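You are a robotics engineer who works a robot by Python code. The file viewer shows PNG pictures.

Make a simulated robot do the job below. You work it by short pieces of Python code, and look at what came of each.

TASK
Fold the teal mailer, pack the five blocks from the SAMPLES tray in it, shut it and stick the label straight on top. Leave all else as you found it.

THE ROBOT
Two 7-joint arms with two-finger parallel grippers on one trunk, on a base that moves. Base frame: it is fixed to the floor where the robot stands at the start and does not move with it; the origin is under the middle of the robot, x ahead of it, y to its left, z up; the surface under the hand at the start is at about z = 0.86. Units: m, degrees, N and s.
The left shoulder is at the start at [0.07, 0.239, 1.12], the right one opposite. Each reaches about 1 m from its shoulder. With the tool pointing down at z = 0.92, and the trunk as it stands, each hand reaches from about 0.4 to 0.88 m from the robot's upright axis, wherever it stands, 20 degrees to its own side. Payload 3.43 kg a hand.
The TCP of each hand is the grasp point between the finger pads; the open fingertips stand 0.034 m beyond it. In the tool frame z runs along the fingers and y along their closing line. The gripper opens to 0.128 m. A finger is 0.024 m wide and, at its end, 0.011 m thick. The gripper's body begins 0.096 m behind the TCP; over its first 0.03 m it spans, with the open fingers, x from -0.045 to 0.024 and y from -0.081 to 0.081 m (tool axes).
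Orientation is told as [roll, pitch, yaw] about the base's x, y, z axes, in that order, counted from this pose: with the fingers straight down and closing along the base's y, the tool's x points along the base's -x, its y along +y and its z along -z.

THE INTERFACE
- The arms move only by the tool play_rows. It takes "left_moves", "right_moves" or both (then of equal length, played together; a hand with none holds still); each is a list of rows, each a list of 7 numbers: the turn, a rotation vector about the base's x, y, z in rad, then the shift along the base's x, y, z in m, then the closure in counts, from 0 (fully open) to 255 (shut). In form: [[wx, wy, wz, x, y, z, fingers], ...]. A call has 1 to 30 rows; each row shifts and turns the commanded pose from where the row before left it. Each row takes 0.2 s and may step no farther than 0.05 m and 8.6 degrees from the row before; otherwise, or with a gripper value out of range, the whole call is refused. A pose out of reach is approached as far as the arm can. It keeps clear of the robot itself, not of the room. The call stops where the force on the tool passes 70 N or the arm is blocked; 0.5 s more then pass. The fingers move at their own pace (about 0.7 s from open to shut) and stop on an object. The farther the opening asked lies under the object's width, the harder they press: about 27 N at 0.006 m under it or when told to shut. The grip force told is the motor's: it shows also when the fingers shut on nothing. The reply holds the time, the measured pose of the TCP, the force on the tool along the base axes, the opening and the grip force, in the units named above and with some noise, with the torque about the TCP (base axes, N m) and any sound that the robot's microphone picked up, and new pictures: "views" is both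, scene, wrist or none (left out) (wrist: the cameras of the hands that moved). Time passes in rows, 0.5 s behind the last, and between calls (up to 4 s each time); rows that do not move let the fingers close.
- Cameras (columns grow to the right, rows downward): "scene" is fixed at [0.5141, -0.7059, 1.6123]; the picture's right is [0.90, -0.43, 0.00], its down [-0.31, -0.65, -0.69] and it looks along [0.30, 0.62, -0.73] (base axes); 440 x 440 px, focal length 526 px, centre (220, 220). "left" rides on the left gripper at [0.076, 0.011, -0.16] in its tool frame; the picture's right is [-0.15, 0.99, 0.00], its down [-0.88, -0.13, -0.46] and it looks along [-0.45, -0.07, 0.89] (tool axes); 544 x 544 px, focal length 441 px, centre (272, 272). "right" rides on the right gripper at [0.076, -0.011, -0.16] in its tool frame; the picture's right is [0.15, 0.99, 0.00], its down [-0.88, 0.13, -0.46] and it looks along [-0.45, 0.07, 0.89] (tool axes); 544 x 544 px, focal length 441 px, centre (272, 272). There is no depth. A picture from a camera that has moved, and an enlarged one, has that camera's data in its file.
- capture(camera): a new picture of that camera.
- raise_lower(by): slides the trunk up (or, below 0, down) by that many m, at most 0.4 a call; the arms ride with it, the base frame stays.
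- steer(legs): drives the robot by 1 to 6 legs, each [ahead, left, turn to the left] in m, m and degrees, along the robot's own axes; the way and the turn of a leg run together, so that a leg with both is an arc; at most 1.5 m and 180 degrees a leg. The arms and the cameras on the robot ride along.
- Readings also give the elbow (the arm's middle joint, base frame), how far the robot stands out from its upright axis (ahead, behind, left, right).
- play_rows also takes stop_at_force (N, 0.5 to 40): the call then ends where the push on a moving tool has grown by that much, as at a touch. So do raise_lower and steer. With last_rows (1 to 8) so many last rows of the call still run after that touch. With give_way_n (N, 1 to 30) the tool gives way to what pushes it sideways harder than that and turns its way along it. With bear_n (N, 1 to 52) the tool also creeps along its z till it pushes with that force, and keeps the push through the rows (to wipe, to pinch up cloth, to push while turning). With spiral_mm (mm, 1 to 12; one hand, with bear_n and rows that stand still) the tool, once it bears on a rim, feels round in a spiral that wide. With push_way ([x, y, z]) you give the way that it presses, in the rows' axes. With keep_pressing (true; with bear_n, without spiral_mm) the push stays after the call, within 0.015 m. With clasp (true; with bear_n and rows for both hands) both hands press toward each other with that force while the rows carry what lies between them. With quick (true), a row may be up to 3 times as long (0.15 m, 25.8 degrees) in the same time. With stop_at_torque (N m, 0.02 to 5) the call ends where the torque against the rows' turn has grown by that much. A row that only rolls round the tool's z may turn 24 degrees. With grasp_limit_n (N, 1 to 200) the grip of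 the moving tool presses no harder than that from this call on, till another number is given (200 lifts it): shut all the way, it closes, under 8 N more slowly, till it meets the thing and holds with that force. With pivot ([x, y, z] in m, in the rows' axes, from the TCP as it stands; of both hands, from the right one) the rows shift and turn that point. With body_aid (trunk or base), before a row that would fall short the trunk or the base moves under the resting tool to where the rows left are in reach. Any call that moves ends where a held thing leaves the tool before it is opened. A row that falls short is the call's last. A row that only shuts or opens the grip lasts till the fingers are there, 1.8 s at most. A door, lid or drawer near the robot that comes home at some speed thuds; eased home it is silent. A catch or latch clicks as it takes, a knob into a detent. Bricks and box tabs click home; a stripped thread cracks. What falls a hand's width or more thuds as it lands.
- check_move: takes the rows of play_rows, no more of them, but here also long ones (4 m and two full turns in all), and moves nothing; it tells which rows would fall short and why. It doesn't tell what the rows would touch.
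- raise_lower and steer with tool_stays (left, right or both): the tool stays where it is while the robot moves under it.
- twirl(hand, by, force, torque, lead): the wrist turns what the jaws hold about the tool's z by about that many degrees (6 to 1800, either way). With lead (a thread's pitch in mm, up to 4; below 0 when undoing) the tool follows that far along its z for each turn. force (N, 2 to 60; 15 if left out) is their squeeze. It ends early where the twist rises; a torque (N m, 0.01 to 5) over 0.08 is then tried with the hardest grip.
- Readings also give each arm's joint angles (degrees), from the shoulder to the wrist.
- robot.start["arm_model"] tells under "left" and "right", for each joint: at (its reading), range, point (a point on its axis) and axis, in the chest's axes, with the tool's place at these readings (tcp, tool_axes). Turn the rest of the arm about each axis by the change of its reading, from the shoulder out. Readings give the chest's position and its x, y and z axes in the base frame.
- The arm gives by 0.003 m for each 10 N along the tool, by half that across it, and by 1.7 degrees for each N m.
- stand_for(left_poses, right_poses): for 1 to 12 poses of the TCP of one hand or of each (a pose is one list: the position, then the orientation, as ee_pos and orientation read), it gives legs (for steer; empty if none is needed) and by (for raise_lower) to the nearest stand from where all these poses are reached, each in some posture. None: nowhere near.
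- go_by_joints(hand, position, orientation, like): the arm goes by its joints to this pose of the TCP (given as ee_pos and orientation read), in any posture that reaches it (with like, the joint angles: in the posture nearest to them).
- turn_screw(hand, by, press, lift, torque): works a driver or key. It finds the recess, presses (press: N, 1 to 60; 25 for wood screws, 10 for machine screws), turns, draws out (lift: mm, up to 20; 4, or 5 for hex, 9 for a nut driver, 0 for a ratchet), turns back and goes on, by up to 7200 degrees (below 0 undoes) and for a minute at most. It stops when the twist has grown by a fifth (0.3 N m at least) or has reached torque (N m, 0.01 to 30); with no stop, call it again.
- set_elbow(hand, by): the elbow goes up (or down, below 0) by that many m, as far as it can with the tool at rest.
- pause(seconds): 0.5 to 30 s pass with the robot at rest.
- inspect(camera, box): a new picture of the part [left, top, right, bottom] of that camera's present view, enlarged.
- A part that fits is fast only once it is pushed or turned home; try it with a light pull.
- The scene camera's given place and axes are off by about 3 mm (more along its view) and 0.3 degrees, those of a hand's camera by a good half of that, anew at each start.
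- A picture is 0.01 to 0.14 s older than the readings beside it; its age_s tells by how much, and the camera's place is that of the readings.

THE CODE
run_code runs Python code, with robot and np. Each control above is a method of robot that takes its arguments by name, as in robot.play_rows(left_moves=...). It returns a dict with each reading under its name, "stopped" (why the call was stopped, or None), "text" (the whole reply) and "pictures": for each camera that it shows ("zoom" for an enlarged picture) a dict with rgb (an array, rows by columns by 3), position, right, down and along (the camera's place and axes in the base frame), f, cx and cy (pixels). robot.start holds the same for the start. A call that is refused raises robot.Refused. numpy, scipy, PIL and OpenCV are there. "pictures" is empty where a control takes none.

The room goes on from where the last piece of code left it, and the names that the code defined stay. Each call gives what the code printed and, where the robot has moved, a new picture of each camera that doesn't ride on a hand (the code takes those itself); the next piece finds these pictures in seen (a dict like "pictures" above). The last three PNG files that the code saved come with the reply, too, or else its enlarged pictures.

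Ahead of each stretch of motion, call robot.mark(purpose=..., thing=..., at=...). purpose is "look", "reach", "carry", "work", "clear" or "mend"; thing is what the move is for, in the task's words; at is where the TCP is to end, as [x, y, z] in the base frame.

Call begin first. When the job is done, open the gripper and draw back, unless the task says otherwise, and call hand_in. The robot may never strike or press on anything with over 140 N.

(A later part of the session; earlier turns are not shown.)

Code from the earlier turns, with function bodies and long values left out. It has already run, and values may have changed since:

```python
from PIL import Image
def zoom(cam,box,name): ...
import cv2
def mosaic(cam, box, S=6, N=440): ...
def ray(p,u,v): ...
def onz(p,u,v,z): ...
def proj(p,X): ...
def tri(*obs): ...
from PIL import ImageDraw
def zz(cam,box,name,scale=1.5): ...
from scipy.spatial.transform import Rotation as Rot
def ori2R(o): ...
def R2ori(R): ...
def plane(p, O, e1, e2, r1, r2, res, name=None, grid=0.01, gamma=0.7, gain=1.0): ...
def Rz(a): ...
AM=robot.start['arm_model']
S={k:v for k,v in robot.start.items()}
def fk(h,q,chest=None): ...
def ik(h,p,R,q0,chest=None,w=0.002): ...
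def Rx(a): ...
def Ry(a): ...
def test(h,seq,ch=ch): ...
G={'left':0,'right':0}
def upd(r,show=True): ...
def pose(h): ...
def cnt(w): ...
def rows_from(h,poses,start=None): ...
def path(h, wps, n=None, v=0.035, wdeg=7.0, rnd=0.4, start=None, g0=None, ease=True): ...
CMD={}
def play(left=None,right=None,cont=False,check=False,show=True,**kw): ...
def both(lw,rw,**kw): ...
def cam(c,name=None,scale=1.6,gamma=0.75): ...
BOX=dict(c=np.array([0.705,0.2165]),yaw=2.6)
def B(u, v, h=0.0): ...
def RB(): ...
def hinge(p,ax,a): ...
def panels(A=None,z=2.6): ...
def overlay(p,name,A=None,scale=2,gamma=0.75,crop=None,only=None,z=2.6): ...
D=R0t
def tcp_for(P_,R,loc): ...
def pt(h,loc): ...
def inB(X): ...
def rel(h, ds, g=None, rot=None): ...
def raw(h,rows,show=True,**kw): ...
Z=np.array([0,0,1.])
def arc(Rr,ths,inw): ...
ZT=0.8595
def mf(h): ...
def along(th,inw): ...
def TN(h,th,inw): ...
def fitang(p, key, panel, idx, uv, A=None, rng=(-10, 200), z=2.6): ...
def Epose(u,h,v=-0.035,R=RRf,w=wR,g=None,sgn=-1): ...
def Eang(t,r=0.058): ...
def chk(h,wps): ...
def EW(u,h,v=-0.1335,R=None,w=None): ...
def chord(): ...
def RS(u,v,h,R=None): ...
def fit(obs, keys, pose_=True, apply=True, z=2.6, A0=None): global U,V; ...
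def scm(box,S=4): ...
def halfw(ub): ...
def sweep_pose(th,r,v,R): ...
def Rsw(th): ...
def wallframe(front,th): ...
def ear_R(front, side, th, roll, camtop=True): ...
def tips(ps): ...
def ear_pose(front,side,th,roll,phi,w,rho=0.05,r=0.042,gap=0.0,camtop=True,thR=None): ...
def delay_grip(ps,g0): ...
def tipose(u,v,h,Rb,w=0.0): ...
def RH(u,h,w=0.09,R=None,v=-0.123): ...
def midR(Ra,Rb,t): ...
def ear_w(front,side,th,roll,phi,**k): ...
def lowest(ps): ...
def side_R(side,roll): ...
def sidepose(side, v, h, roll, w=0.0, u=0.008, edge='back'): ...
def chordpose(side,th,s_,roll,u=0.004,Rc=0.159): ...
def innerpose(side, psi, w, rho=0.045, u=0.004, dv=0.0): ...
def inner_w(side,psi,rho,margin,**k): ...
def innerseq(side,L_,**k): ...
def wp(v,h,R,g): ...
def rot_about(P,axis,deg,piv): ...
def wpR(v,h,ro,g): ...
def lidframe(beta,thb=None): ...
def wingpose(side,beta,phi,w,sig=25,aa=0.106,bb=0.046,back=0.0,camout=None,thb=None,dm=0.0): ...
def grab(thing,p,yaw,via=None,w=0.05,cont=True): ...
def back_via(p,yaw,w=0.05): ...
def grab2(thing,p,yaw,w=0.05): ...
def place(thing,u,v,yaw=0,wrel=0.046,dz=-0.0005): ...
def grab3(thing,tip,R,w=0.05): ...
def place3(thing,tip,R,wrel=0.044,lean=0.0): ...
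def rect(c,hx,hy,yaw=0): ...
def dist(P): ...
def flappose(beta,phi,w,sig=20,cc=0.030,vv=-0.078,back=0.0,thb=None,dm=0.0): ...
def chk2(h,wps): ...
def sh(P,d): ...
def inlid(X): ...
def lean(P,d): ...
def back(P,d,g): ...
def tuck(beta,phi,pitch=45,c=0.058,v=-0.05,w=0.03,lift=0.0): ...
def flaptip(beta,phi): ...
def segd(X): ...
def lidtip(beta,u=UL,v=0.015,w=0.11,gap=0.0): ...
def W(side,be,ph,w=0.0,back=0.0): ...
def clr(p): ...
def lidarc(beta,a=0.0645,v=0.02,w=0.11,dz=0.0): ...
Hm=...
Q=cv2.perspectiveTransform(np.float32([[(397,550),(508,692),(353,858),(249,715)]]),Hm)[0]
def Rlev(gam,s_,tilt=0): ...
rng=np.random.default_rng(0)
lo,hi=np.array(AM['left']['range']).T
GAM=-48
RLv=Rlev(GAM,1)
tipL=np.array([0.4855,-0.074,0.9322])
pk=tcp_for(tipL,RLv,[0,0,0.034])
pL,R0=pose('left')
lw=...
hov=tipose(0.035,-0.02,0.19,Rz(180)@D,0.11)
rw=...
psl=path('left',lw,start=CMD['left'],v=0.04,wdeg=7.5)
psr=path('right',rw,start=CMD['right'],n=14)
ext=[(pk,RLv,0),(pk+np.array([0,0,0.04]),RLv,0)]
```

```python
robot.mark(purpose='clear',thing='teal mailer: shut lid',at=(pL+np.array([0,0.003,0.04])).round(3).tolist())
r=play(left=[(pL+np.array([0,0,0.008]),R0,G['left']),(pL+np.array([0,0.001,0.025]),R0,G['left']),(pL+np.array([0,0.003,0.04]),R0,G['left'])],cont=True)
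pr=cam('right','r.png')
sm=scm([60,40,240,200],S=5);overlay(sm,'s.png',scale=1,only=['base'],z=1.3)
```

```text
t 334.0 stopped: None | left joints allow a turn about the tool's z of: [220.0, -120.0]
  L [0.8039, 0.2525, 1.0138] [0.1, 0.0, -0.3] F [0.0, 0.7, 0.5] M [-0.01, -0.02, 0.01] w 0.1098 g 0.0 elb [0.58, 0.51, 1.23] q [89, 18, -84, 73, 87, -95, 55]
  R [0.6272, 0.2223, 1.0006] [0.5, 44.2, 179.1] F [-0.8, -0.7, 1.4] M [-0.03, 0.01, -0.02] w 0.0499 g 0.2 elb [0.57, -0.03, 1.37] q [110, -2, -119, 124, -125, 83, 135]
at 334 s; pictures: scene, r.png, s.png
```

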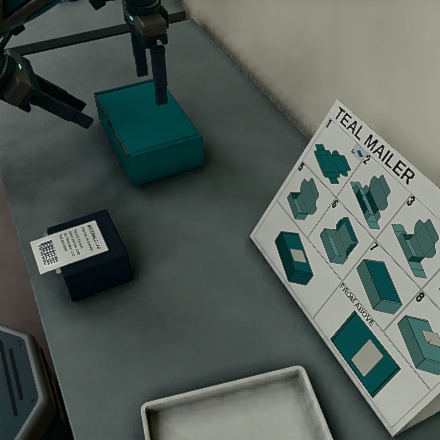

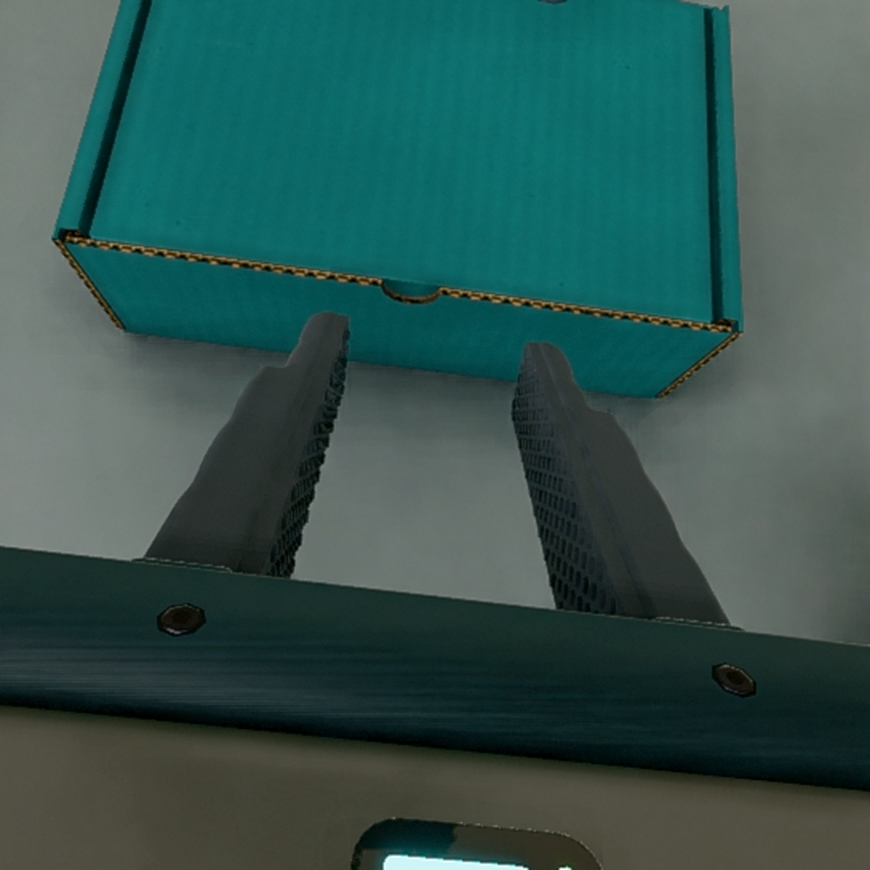

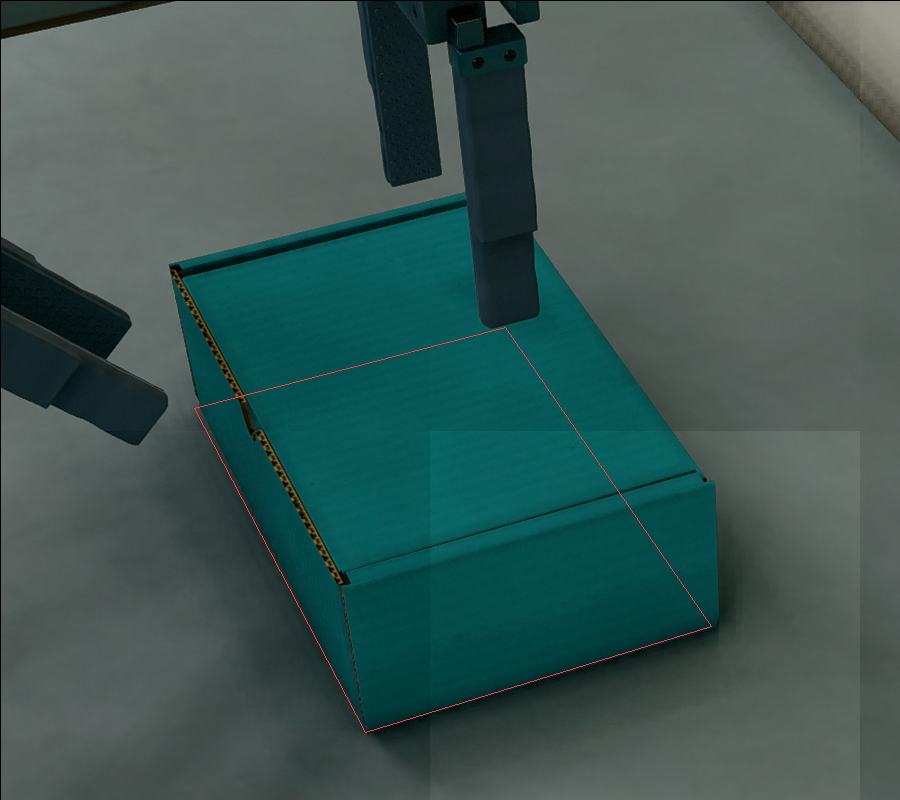

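```python
lw=[(np.array([0.775,0.345,1.05]),midR(R0,RLv,0.35),cnt(0.05)),(np.array([0.69,0.255,1.025]),midR(R0,RLv,0.72),cnt(0.03)),(np.array([0.60,0.13,0.995]),midR(R0,RLv,0.95),cnt(0.024)),(np.array([0.52,0.08,0.975]),RLv,cnt(0.024))]
psl=path('left',lw,v=0.04,wdeg=7.8)
psr=path('right',rw,n=14)
r=play(left=psl,right=psr,check=True)
if 'every row' in r['text']:
    robot.mark(purpose='reach',thing='label on its dispenser',at=pk.round(3).tolist())
    r=play(left=psl,right=psr)
    test('left',[('pre',pk-RLv[:,2]*0.05,RLv),('pick',pk,RLv)],None)
    pl=cam('left','l.png');pr=cam('right');overlay(pr,'r.png',scale=1.8,only=['lid','oL','oR','F'],z=1.3)
```

```text
CHECK 23 rows: every row is in reach
t 339.7 stopped: None | left joints allow a turn about the tool's z of: [200.0, -300.0] / right joints allow a turn about the tool's z of: [130.0, -220.0]
  L [0.5204, 0.0777, 0.9742] [90.1, 0.0, -137.8] F [-0.3, 0.3, 0.3] M [-0.02, 0.02, 0.03] w 0.025 g 0.0 elb [0.53, 0.53, 1.06] q [68, 20, -124, 136, -47, -79, 10]
  R [0.8128, 0.2078, 1.0848] [-0.2, -0.3, 179.8] F [-0.3, -0.2, -0.8] M [-0.04, -0.01, 0.01] w 0.11 g 0.1 elb [0.58, -0.04, 1.34] q [106, 0, -108, 56, -66, 85, 52]
left pre [  54.    4. -125.  128.  -50.  -88.    2.] err 0.000 0.0 elbow [0.5  0.41 0.97]
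left pick [  56.    1. -121.  122.  -45.  -84.    4.] err 0.000 0.0 elbow [0.51 0.39 0.98]
at 340 s; pictures: scene, l.png, r.png
```

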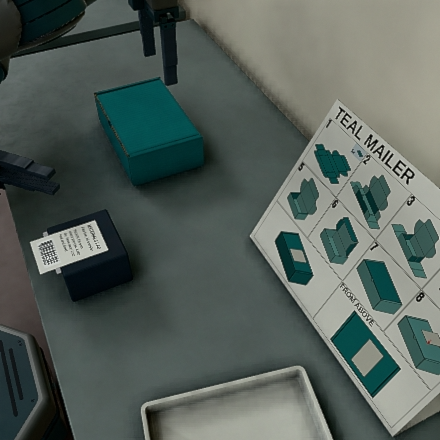

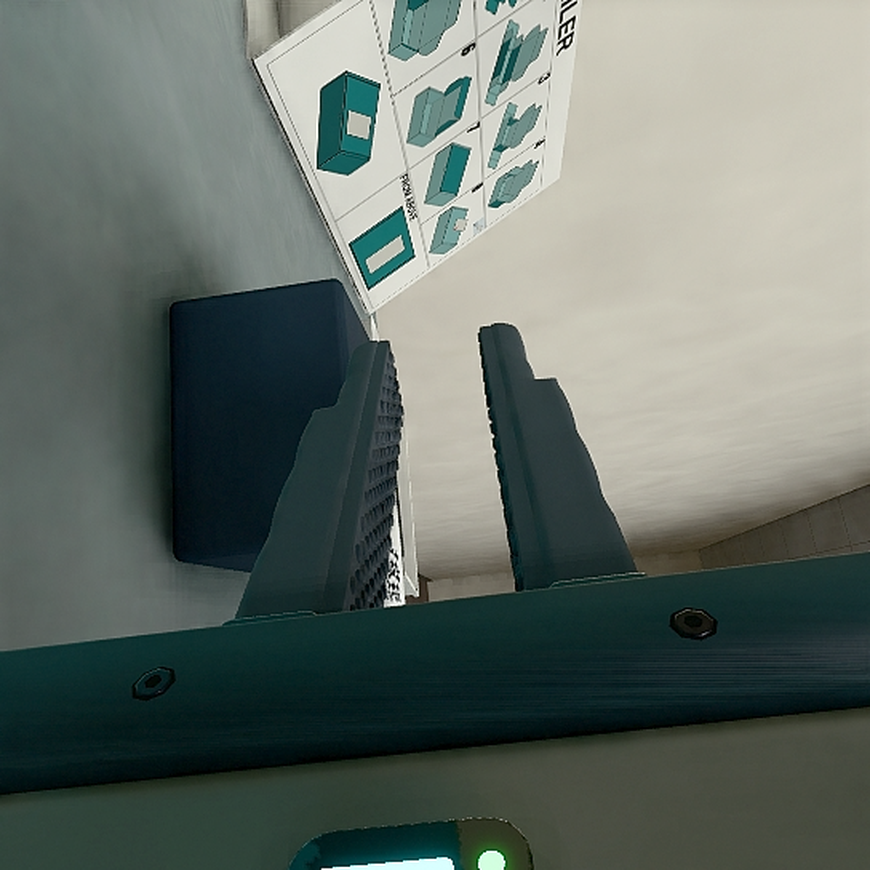

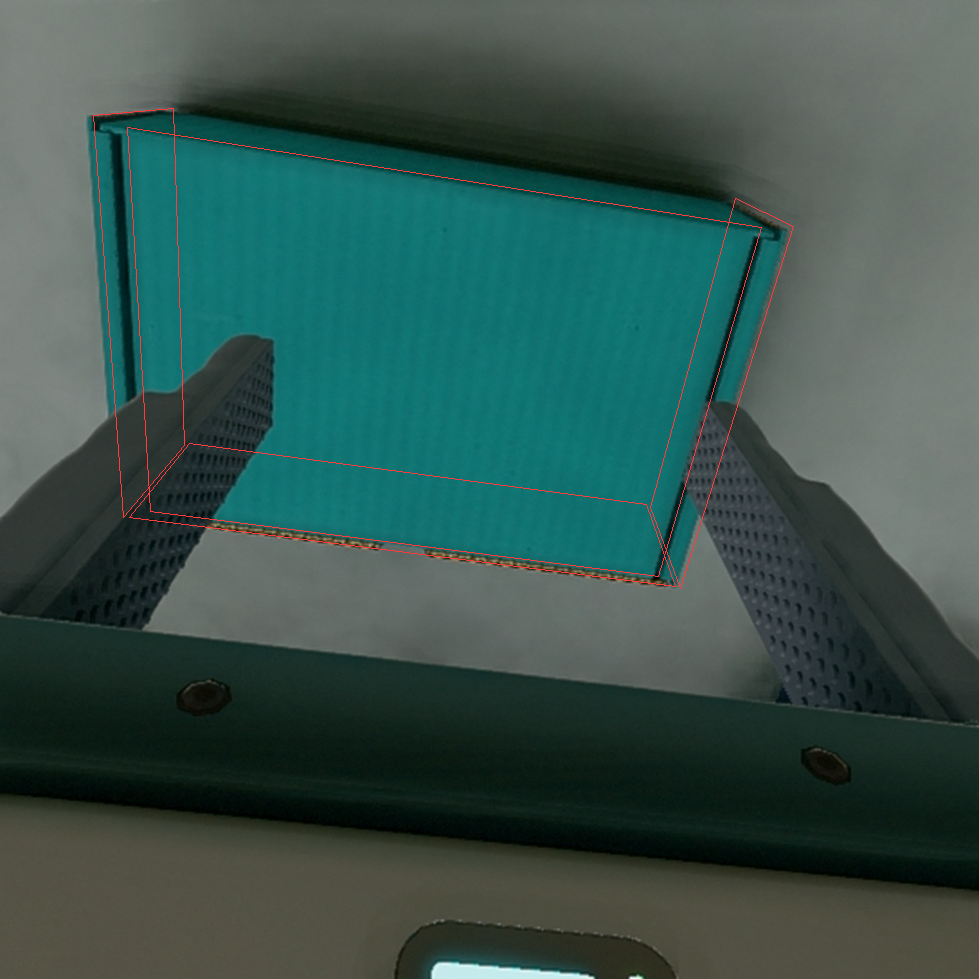

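```python
pre=(pk-RLv[:,2]*0.042,RLv,cnt(0.024))
psl=path('left',[(np.array([0.452,0.04,0.948]),RLv,cnt(0.024)),pre],v=0.03)
r=play(left=psl,check=True)
if 'every row' in r['text']:
    robot.mark(purpose='reach',thing='label on its dispenser',at=pk.round(3).tolist())
    r=play(left=psl)
    print(pre[0])
    pl=mosaic('left',[200,100,340,400],S=4,N=544)
    I=Image.fromarray((255*(pl['rgb']/255.)**0.7).astype(np.uint8));Dd=ImageDraw.Draw(I)
    LC=np.array([(0.590,-0.1063,0.9328),(0.5896,-0.0295,0.9328),(0.4747,-0.0313,0.9322),(0.4752,-0.108,0.9322)])
    for x,y in proj(pl,LC): Dd.ellipse([x-4,y-4,x+4,y+4],outline='red')
    for s_ in(-1,1):
        x,y=proj(pl,np.array([pt('left',[0.012,s_*S['left_opening']/2,0.034])]))[0];Dd.ellipse([x-4,y-4,x+4,y+4],outline='yellow')
    I.rotate(90,expand=True).save('l.png');cam('left','l0.png')
    m1=scm([0,185,130,300],S=6);Image.fromarray((255*(m1['rgb']/255.)**0.75).astype(np.uint8)).save('m1.png')
```

```text
CHECK 7 rows: every row is in reach
t 341.5 stopped: None | left joints allow a turn about the tool's z of: [200.0, -280.0]
  L [0.4351, -0.0171, 0.9318] [90.1, 0.0, -138.4] F [-0.5, 0.4, -0.3] M [0.06, 0.0, 0.0] w 0.025 g 0.1 elb [0.5, 0.41, 0.97] q [55, 4, -124, 128, -49, -88, 2]
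  R [0.8133, 0.2058, 1.0843] [-0.2, -0.3, 179.8] F [0.0, 0.2, 0.6] M [0.02, 0.0, -0.02] w 0.11 g 0.1 elb [0.57, -0.04, 1.34] q [106, 0, -108, 55, -66, 85, 52]
[ 0.43464607 -0.01752099  0.9322    ]
at 341 s; pictures: scene, l.png, l0.png, m1.png
```

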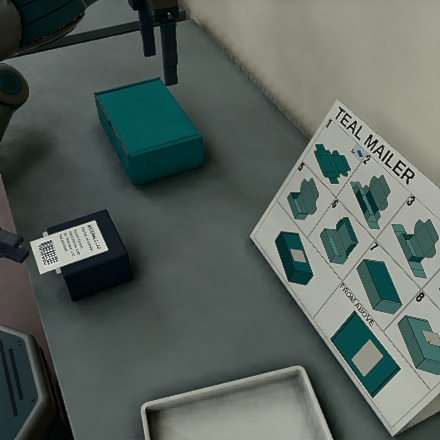

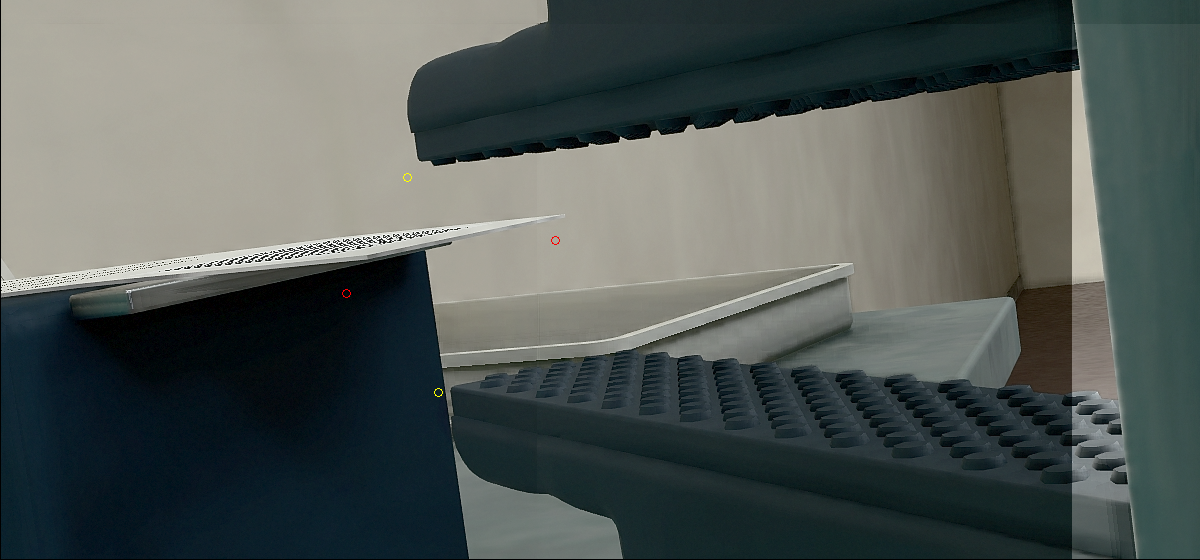

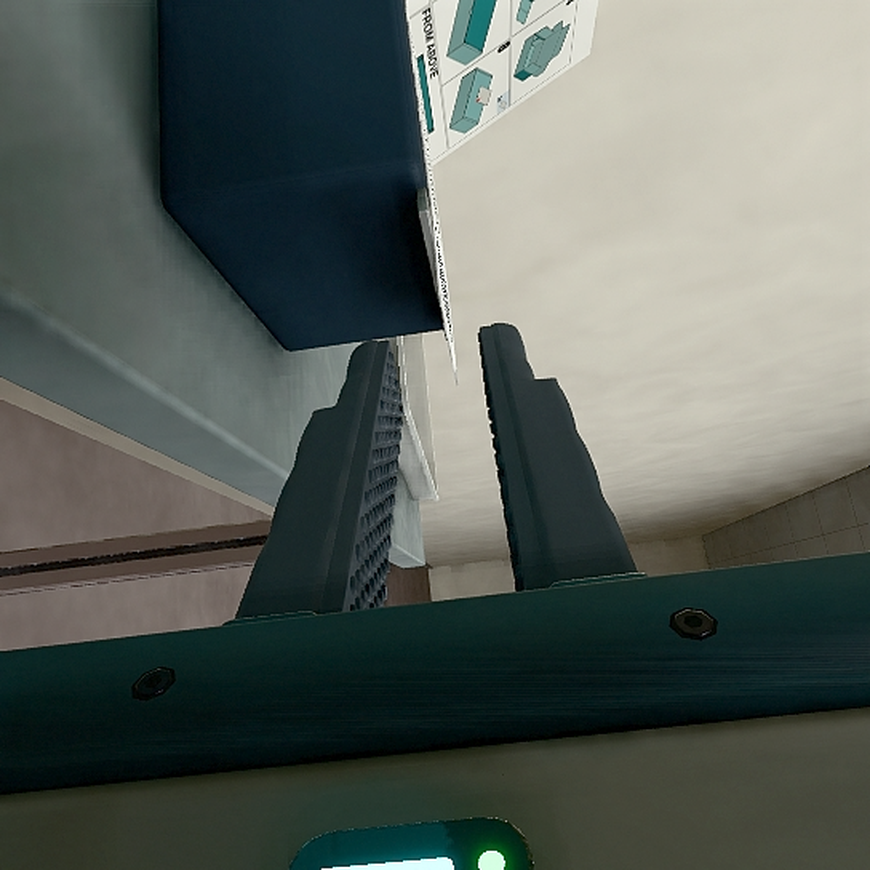

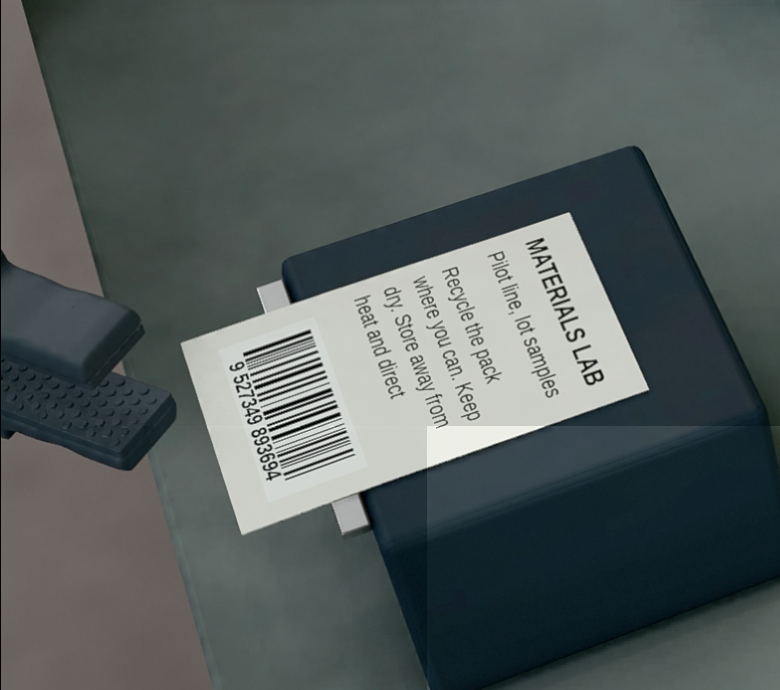

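```python
tipL=np.array([0.4850,-0.076,0.9348]);pk=tcp_for(tipL,RLv,[0,0,0.034])
psl=path('left',[(pk,RLv,cnt(0.02))],n=4)+[(pk,RLv,cnt(0.016)),(pk,RLv,255)]
robot.mark(purpose='reach',thing='label on its dispenser',at=pk.round(3).tolist())
r=play(left=psl)
GR=pose('left');print(pt('left',[0,0,0.034]))
mG=scm([0,185,130,300],S=6);Image.fromarray((255*(mG['rgb']/255.)**0.75).astype(np.uint8)).save('m1.png')
robot.mark(purpose='carry',thing='label: off the dispenser and onto the lid',at=tcp_for(B(-0.047,-0.024,0.095),RLv,[0,0,0.034]).round(3).tolist())
r=play(left=[(pk+np.array([-0.001*k,0,0.005*k]),RLv,255) for k in (1,2,3,4,5)],cont=True,stop_at_force=5)
cam('left','l0.png')
m1=scm([0,185,130,300],S=6);Image.fromarray((255*(m1['rgb']/255.)**0.75).astype(np.uint8)).save('m2.png')
```

```text
t 343.3 stopped: None | left joints allow a turn about the tool's z of: [210.0, -270.0]
  L [0.4627, -0.0497, 0.9349] [90.0, -0.1, -137.9] F [0.6, 1.3, -0.4] M [0.02, -0.04, 0.03] w 0.0006 g 27.1 elb [0.51, 0.39, 0.98] q [56, 1, -120, 122, -45, -84, 4]
  R [0.8133, 0.2059, 1.0841] [-0.2, -0.3, 179.8] F [0.4, 0.3, 0.0] M [0.01, -0.04, 0.02] w 0.11 g 0.0 elb [0.58, -0.04, 1.34] q [106, 0, -108, 55, -66, 85, 52]
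[ 0.48549451 -0.07492718  0.9349    ]
t 345.0 stopped: None | left joints allow a turn about the tool's z of: [210.0, -270.0]
  L [0.4583, -0.0499, 0.9603] [89.9, -0.1, -138.0] F [-0.5, -1.0, -0.6] M [0.0, -0.01, -0.02] w 0.0006 g 26.7 elb [0.51, 0.38, 0.99] q [57, 0, -118, 126, -43, -86, 0]
  R [0.8133, 0.2056, 1.0841] [-0.2, -0.3, 179.8] F [-0.7, 0.3, -0.6] M [0.01, 0.0, 0.03] w 0.11 g 0.1 elb [0.58, -0.04, 1.34] q [106, 0, -108, 55, -66, 85, 52]
at 345 s; pictures: scene, m1.png, l0.png, m2.png
```

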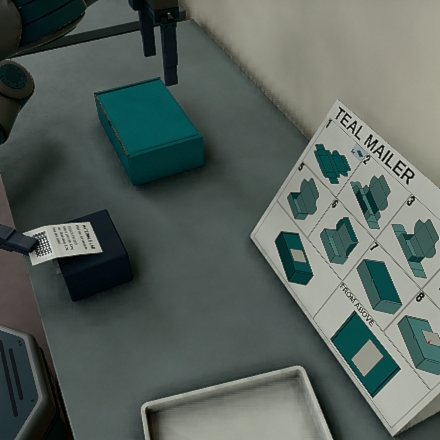

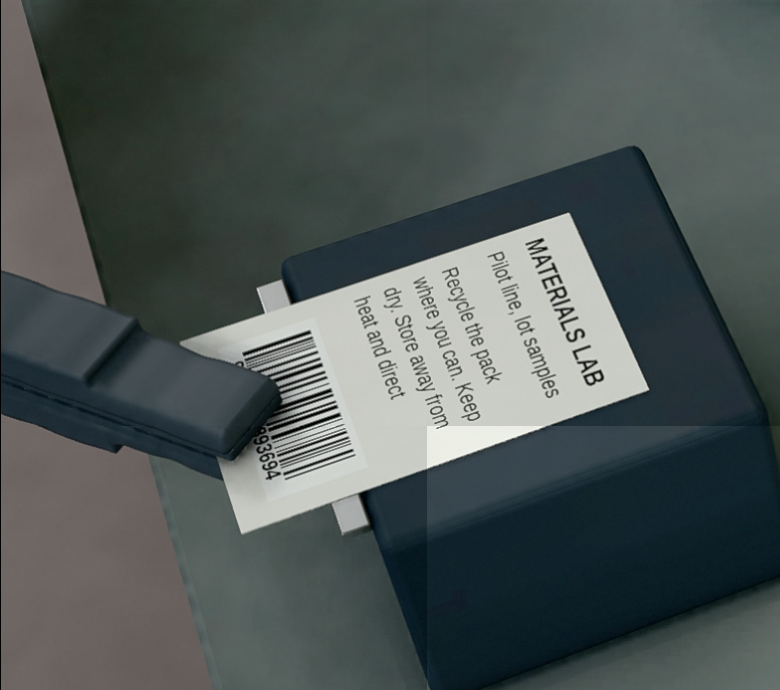

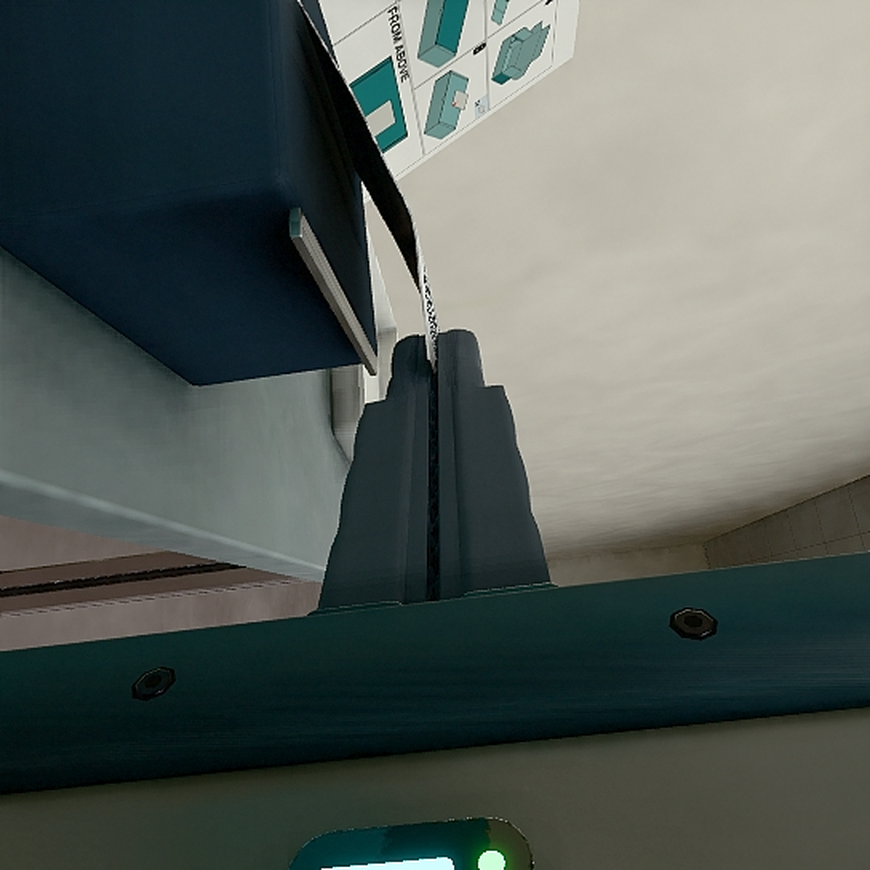

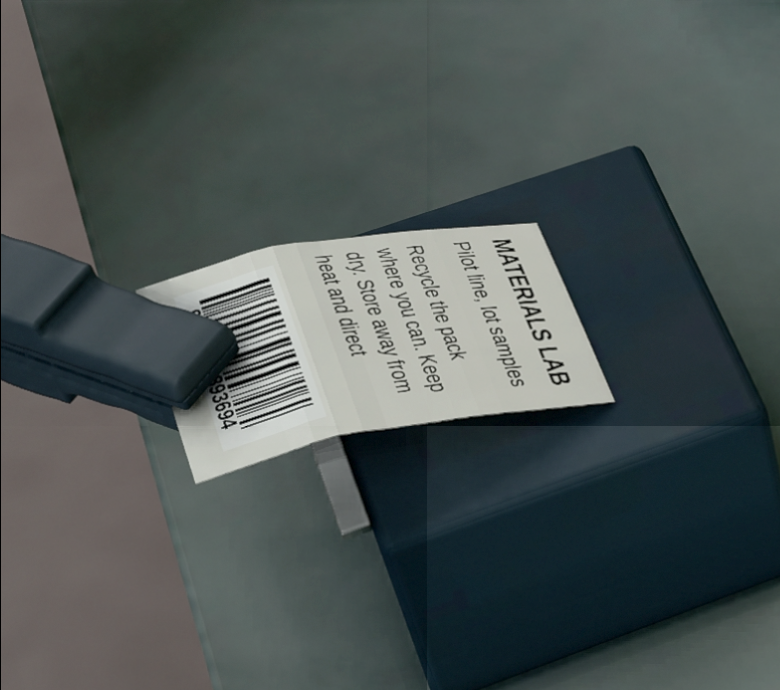

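```python
BOX['c']=np.array([0.7795,0.2295]);BOX['yaw']=-0.3;U=RB()[:,0];V=RB()[:,1]
RLp=Rz(-0.65)@RLv
hv=tcp_for(B(-0.047,-0.023,0.155),RLp,[0,0,0.034])
psl=path('left',[(np.array([0.475,-0.04,1.005]),RLv,255),(np.array([0.62,0.11,1.015]),RLp,255),(hv,RLp,255)],v=0.03)
r=play(left=psl,check=True)
if 'every row' in r['text']:
    robot.mark(purpose='carry',thing='label onto the lid of the teal mailer',at=(hv-Z*0.06).round(3).tolist())
    r=play(left=psl)
    pl=cam('left','l.png');pr=mosaic('right',[40,50,450,400],S=3,N=544);overlay(pr,'r.png',scale=1,only=['lid'],z=1.3)
    sm=scm([60,30,240,200],S=5);overlay(sm,'s.png',scale=1,only=['lid'],z=1.3)
```

```text
CHECK 16 rows: every row is in reach
t 349.4 stopped: None | left joints allow a turn about the tool's z of: [230.0, -300.0]
  L [0.7095, 0.2312, 1.0148] [90.0, -0.1, -138.5] F [0.5, 1.4, -0.6] M [-0.02, -0.02, 0.01] w 0.0006 g 27.1 elb [0.46, 0.7, 1.15] q [78, 47, -112, 121, -56, -37, 38]
  R [0.8136, 0.2076, 1.0841] [-0.1, -0.3, 179.8] F [-0.7, 0.3, 0.4] M [0.02, -0.03, -0.02] w 0.11 g 0.0 elb [0.57, -0.04, 1.34] q [106, 0, -108, 55, -66, 85, 52]
at 349 s; pictures: scene, l.png, r.png, s.png
```

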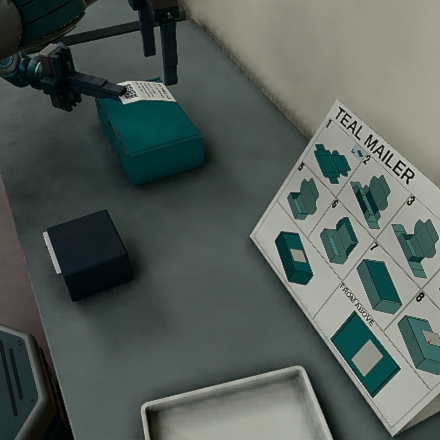

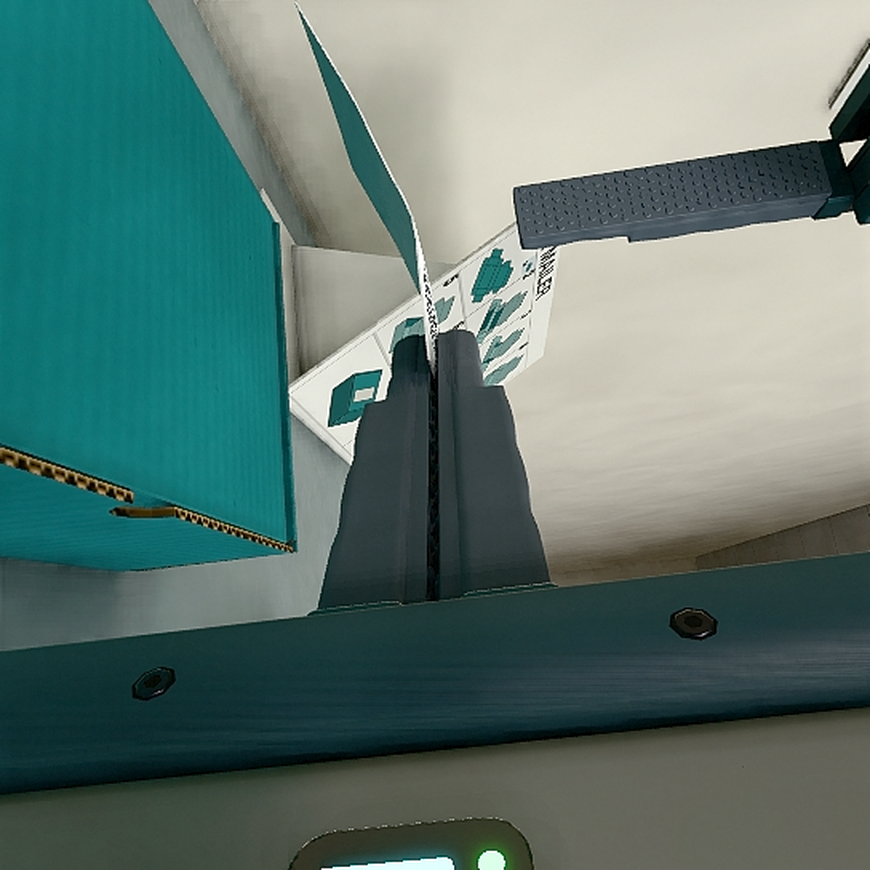

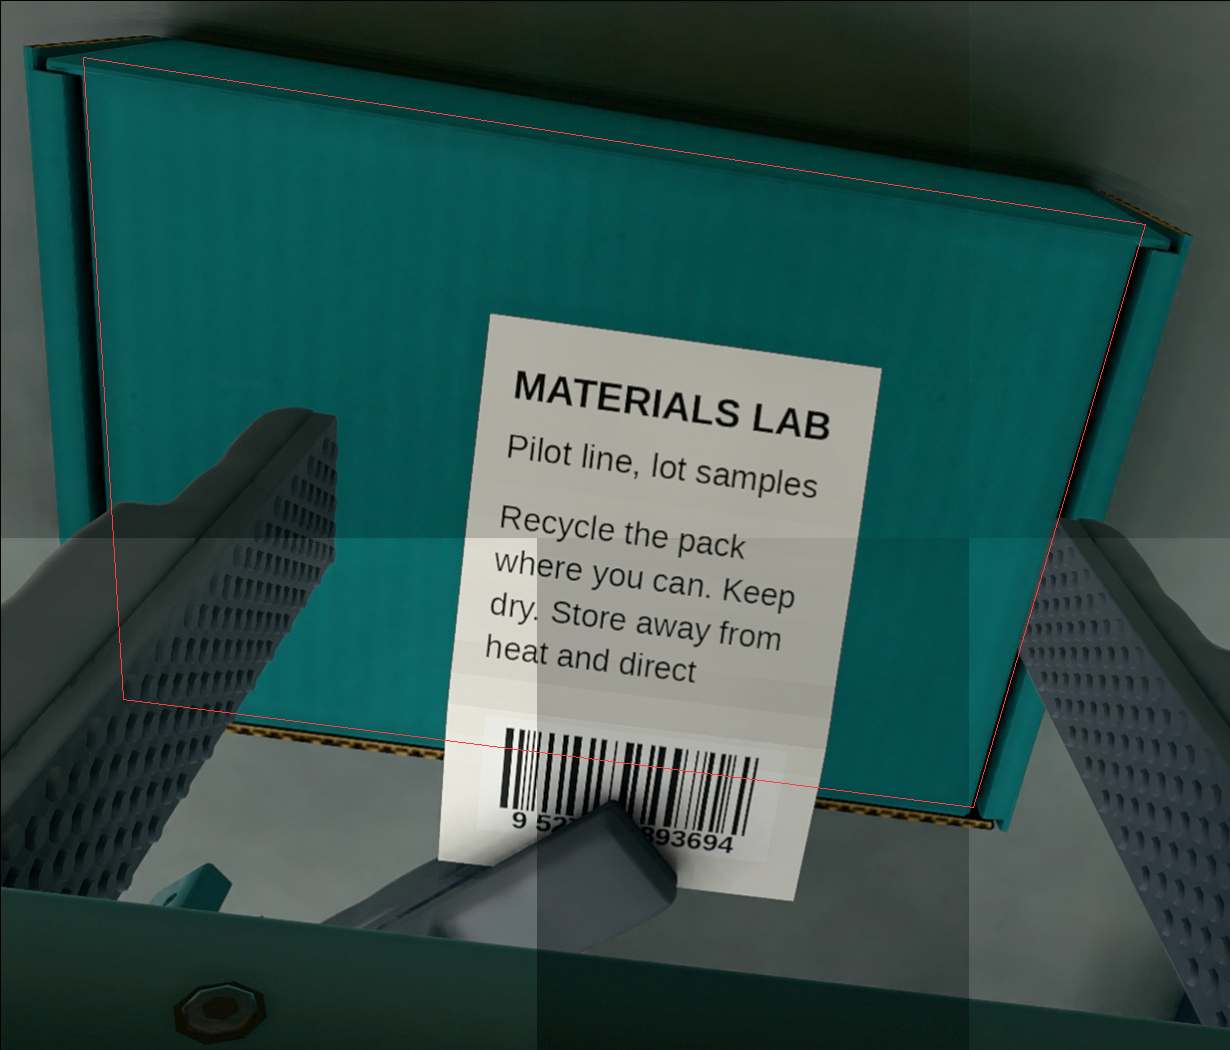

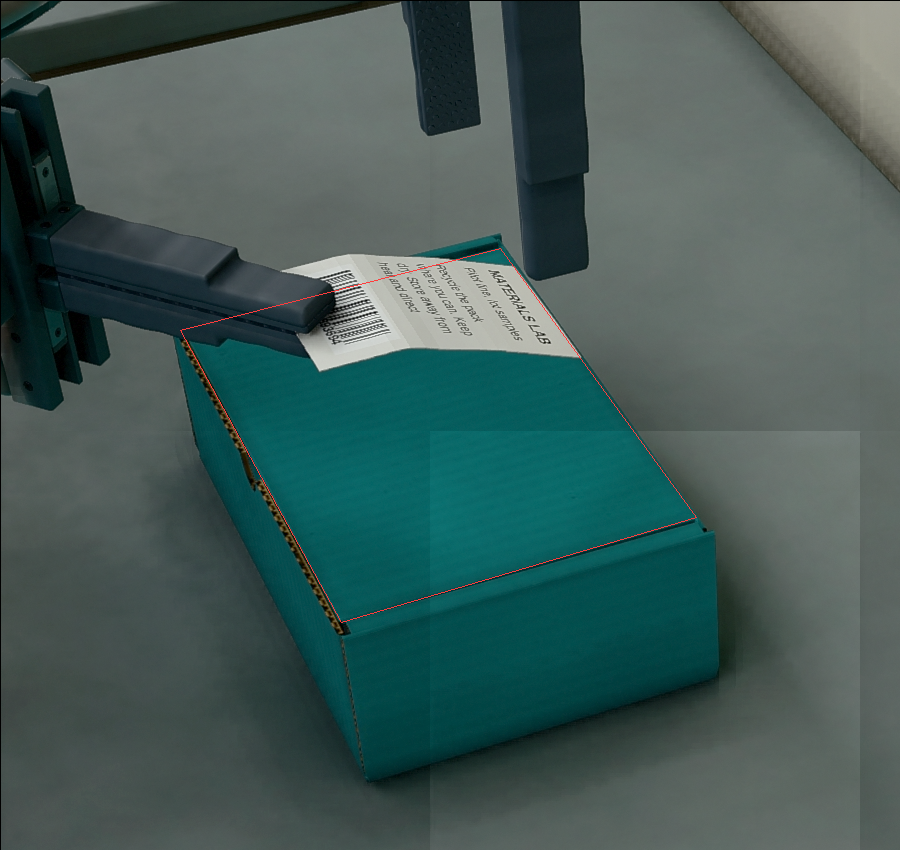

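```python
zt=ZT+0.080
bxR=[inB(onz(pr,*uv,zt)) for uv in[(24,47),(1192,237),(1007,830),(60,545)]];print('box in right cam',np.round(np.array(bxR)[:,:2]*1000,1).tolist())
bxS=[inB(onz(sm,*uv,zt)) for uv in[(343,637),(715,533),(500,235)]];print('box in scene',np.round(np.array(bxS)[:,:2]*1000,1).tolist())
for z in (1.0148,):
    print('near R',[np.round(inB(onz(pr,*uv,z))*1000,1).tolist() for uv in[(439,860),(794,901)]],'near S',np.round(inB(onz(sm,320,372,z))*1000,1))
for z in (0.980,0.985,0.99):
    print(z,'far R',[np.round(inB(onz(pr,*uv,z))*1000,1).tolist() for uv in[(490,314),(881,368)]],'far S',[np.round(inB(onz(sm,*uv,z))*1000,1).tolist() for uv in[(513,266),(580,357)]])
print(inB(pt('left',[0,0,0.034])))
```

```text
box in right cam [[79.2, 126.8], [78.0, -125.4], [-81.2, -124.8], [-33.5, 127.5]]
box in scene [[-80.2, -126.8], [81.1, -128.8], [82.4, 125.2]]
near R [[-58.4, 19.4, 155.3], [-57.8, -56.2, 155.3]] near S [-56.6 -57.6 155.3]
0.98 far R [[48.2, 21.6, 120.5], [49.0, -56.6, 120.5]] far S [[57.8, 35.1, 120.5], [58.1, -42.9, 120.5]]
0.985 far R [[49.4, 21.0, 125.5], [50.2, -55.8, 125.5]] far S [[55.3, 27.4, 125.5], [55.5, -49.9, 125.5]]
0.99 far R [[50.6, 20.3, 130.5], [51.4, -54.9, 130.5]] far S [[52.8, 19.7, 130.5], [53.0, -57.0, 130.5]]
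[-0.04734584 -0.02401272  0.1553    ]
at 349 s; pictures: none, as the robot has not moved
```

```python
R1=Rz(-0.8)@pose('left')[1]
def lab(u,h,tilt,v=-0.0262,g=255):
    R=Rot.from_rotvec(V*np.radians(tilt)).as_matrix()@R1
    return (tcp_for(B(u,v,h),R,[0,0,0.034]),R,g)
psl=[lab(-0.045,0.145,0),lab(-0.0425,0.130,0),lab(-0.0422,0.117,0),lab(-0.0422,0.109,0),lab(-0.0424,0.1055,0.5),lab(-0.0436,0.102,4),lab(-0.045,0.0985,8),lab(-0.0462,0.0955,12),lab(-0.0464,0.095,12)]
r=play(left=psl,check=True)
if 'every row' in r['text']:
    robot.mark(purpose='carry',thing='label onto the lid of the teal mailer',at=psl[-1][0].round(3).tolist())
    r=play(left=psl)
    print(inB(pt('left',[0,0,0.034])))
    pl=cam('left','l.png');pr=mosaic('right',[40,50,450,400],S=3,N=544);overlay(pr,'r.png',scale=1,only=['x'],z=1.3)
    sm=scm([60,30,240,200],S=5);overlay(sm,'s.png',scale=1,only=['x'],z=1.3)
```

```text
CHECK 9 rows: every row is in reach
t 351.4 stopped: None | left joints allow a turn about the tool's z of: [240.0, -300.0]
  L [0.711, 0.2298, 0.9587] [82.1, -8.9, -138.9] F [-0.4, -0.6, -0.4] M [0.01, -0.02, 0.02] w 0.0006 g 27.0 elb [0.47, 0.7, 1.15] q [77, 46, -114, 117, -52, -32, 44]
  R [0.8136, 0.2076, 1.0842] [-0.1, -0.3, 179.8] F [0.3, 0.7, 0.1] M [-0.02, -0.05, 0.02] w 0.11 g 0.0 elb [0.57, -0.04, 1.34] q [106, 0, -108, 55, -66, 85, 52]
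[-0.04677173 -0.02579851  0.09458315]
at 351 s; pictures: scene, l.png, r.png, s.png
```

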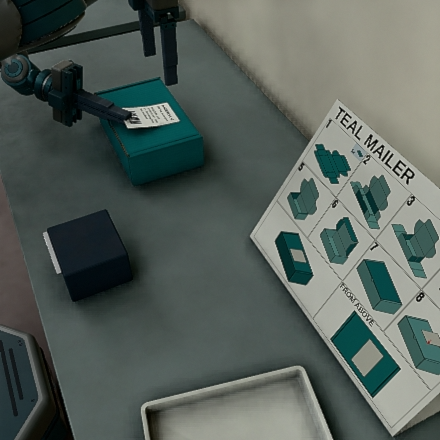

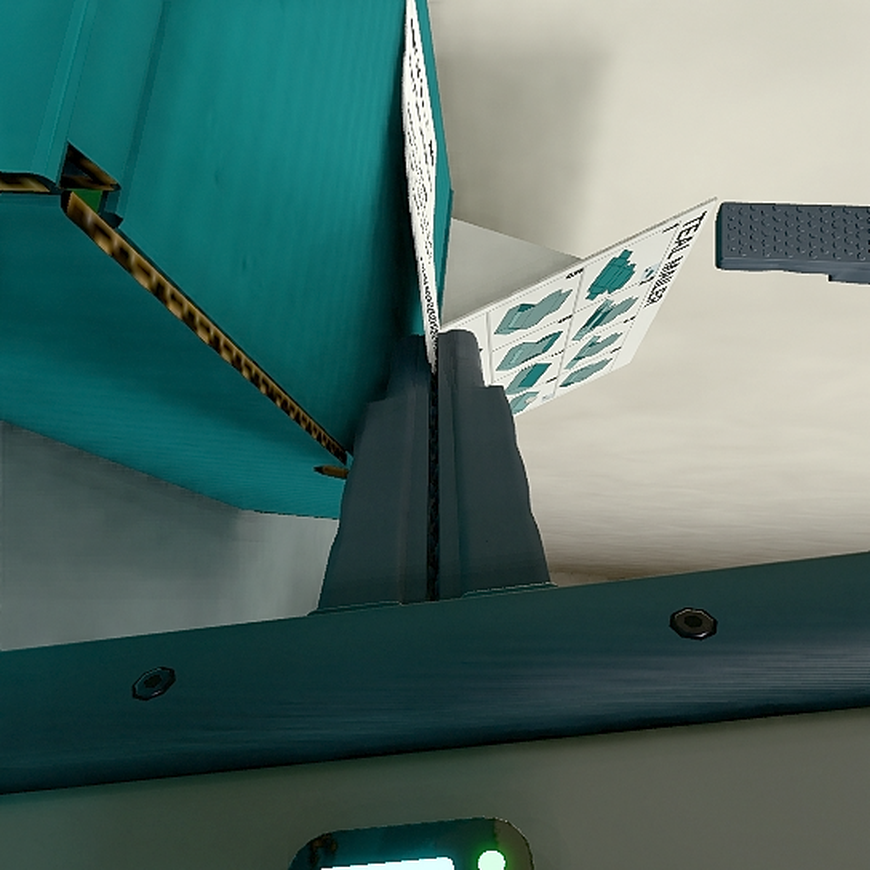

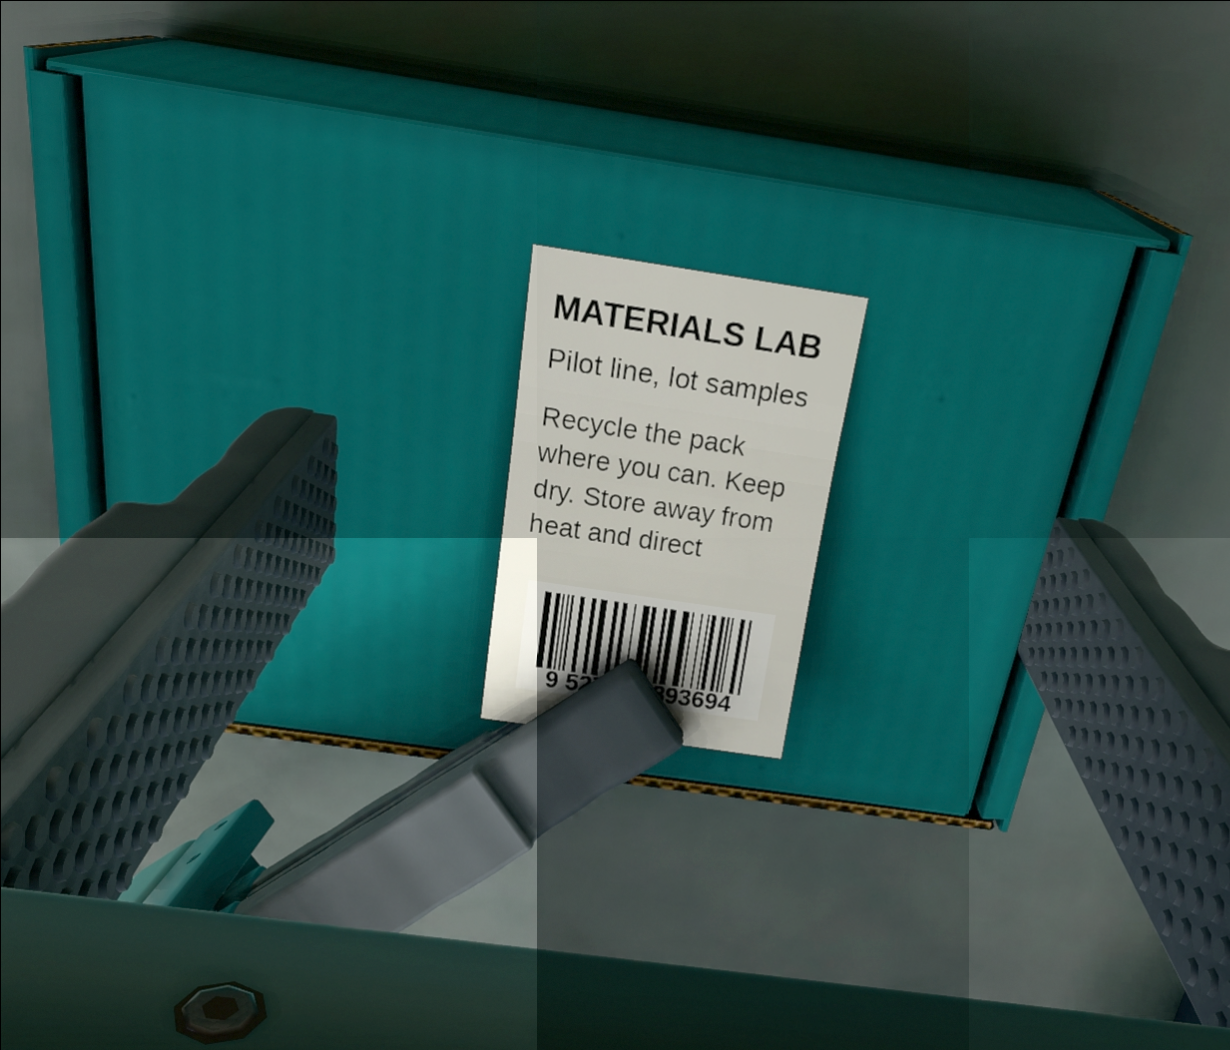

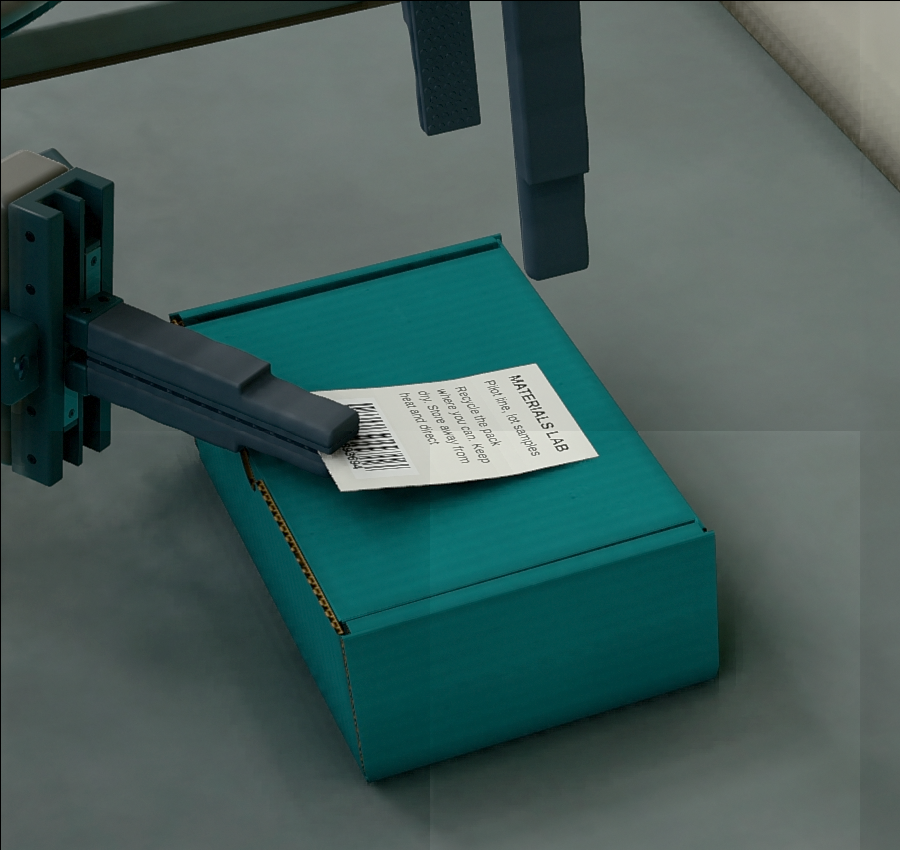

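```python
far=[inB(onz(pr,*uv,ZT+0.0808)) for uv in[(533,245),(868,298)]];near=[inB(onz(pr,*uv,ZT+0.0968)) for uv in[(481,718),(781,759)]]
print(np.round(np.array(far+near)*1000,1))
print('yaw far edge',np.degrees(np.arctan2(far[1][0]-far[0][0],far[0][1]-far[1][1])),'centre line',np.degrees(np.arctan2(far[0][1]+far[1][1]-near[0][1]-near[1][1],far[0][0]+far[1][0]-near[0][0]-near[1][0])))
print('scene',[np.round(inB(onz(sm,*uv,z))*1000,1).tolist() for uv,z in[((537,364),ZT+0.0808),((599,457),ZT+0.0808),((341,491),ZT+0.0968)]])
```

```text
[[ 55.1  18.3  80.8]
 [ 54.7 -57.3  80.8]
 [-57.4  19.3  96.8]
 [-58.  -56.6  96.8]]
yaw far edge -0.34912131451829104 centre line -0.4541702204547468
scene [[58.7, 16.4, 80.8], [57.3, -60.1, 80.8], [-55.6, -57.2, 96.8]]
at 351 s; pictures: none, as the robot has not moved
```

```python
RVb=Rz(180)@D
def dab(u,h,w=0.03): return tipose(u,-0.0205,h,RVb,w)
psr=path('right',[dab(0.040,0.092)],v=0.03)+[dab(0.040,0.085),dab(0.040,0.0805),dab(0.040,0.0775),dab(0.040,0.0765),dab(0.040,0.0765)]
robot.mark(purpose='work',thing='label: press its far end onto the lid',at=psr[-1][0].round(3).tolist())
r=play(right=psr)
print(inB(pt('right',[0,0,0.034])),mf('right'))
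if S['right_ft_force'][2]>4:
    Lp=CMD['left'];g=cnt(0.009);up=Z*0.004
    psl=[(Lp[0]+up*0.6,Lp[1],255),(Lp[0]+up,Lp[1],g)]+[(Lp[0]+up-Lp[1][:,2]*d,Lp[1],g) for d in(0.008,0.022,0.04,0.062,0.08)]
    robot.mark(purpose='clear',thing='label',at=psl[-1][0].round(3).tolist())
    r=play(left=psl,cont=True)
pl=cam('left','l.png');pr=cam('right','r.png')
sm=scm([60,30,240,200],S=5);overlay(sm,'s.png',scale=1,only=['x'],z=1.3)
```

```text
t 353.5 stopped: None | right joints allow a turn about the tool's z of: [130.0, -220.0]
  L [0.7109, 0.2295, 0.9586] [82.1, -8.9, -138.9] F [1.0, 1.6, -0.4] M [-0.04, 0.0, 0.04] w 0.0006 g 26.6 elb [0.47, 0.7, 1.14] q [77, 46, -114, 117, -52, -32, 44]
  R [0.8198, 0.2085, 0.9747] [0.0, 0.5, 179.7] F [-0.5, 0.4, 9.1] M [-0.04, -0.04, 0.04] w 0.0299 g 0.0 elb [0.59, -0.04, 1.28] q [98, 0, -111, 56, -72, 77, 53]
[ 0.04070611 -0.0207887   0.08120129] [0.14, 0.01, -0.08]
t 355.7 stopped: None | left joints allow a turn about the tool's z of: [230.0, -300.0]
  L [0.6591, 0.2921, 0.9738] [82.1, -9.0, -138.9] F [0.3, 0.2, -0.1] M [0.01, -0.01, 0.01] w 0.0086 g 0.0 elb [0.4, 0.76, 1.16] q [76, 58, -114, 126, -58, -29, 45]
  R [0.8197, 0.2085, 0.9743] [0.0, 0.6, 179.7] F [-0.2, -0.3, 7.1] M [-0.02, -0.09, 0.05] w 0.0299 g 0.0 elb [0.59, -0.04, 1.28] q [98, 0, -112, 56, -72, 76, 53]
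at 356 s; pictures: scene, l.png, r.png, s.png
```

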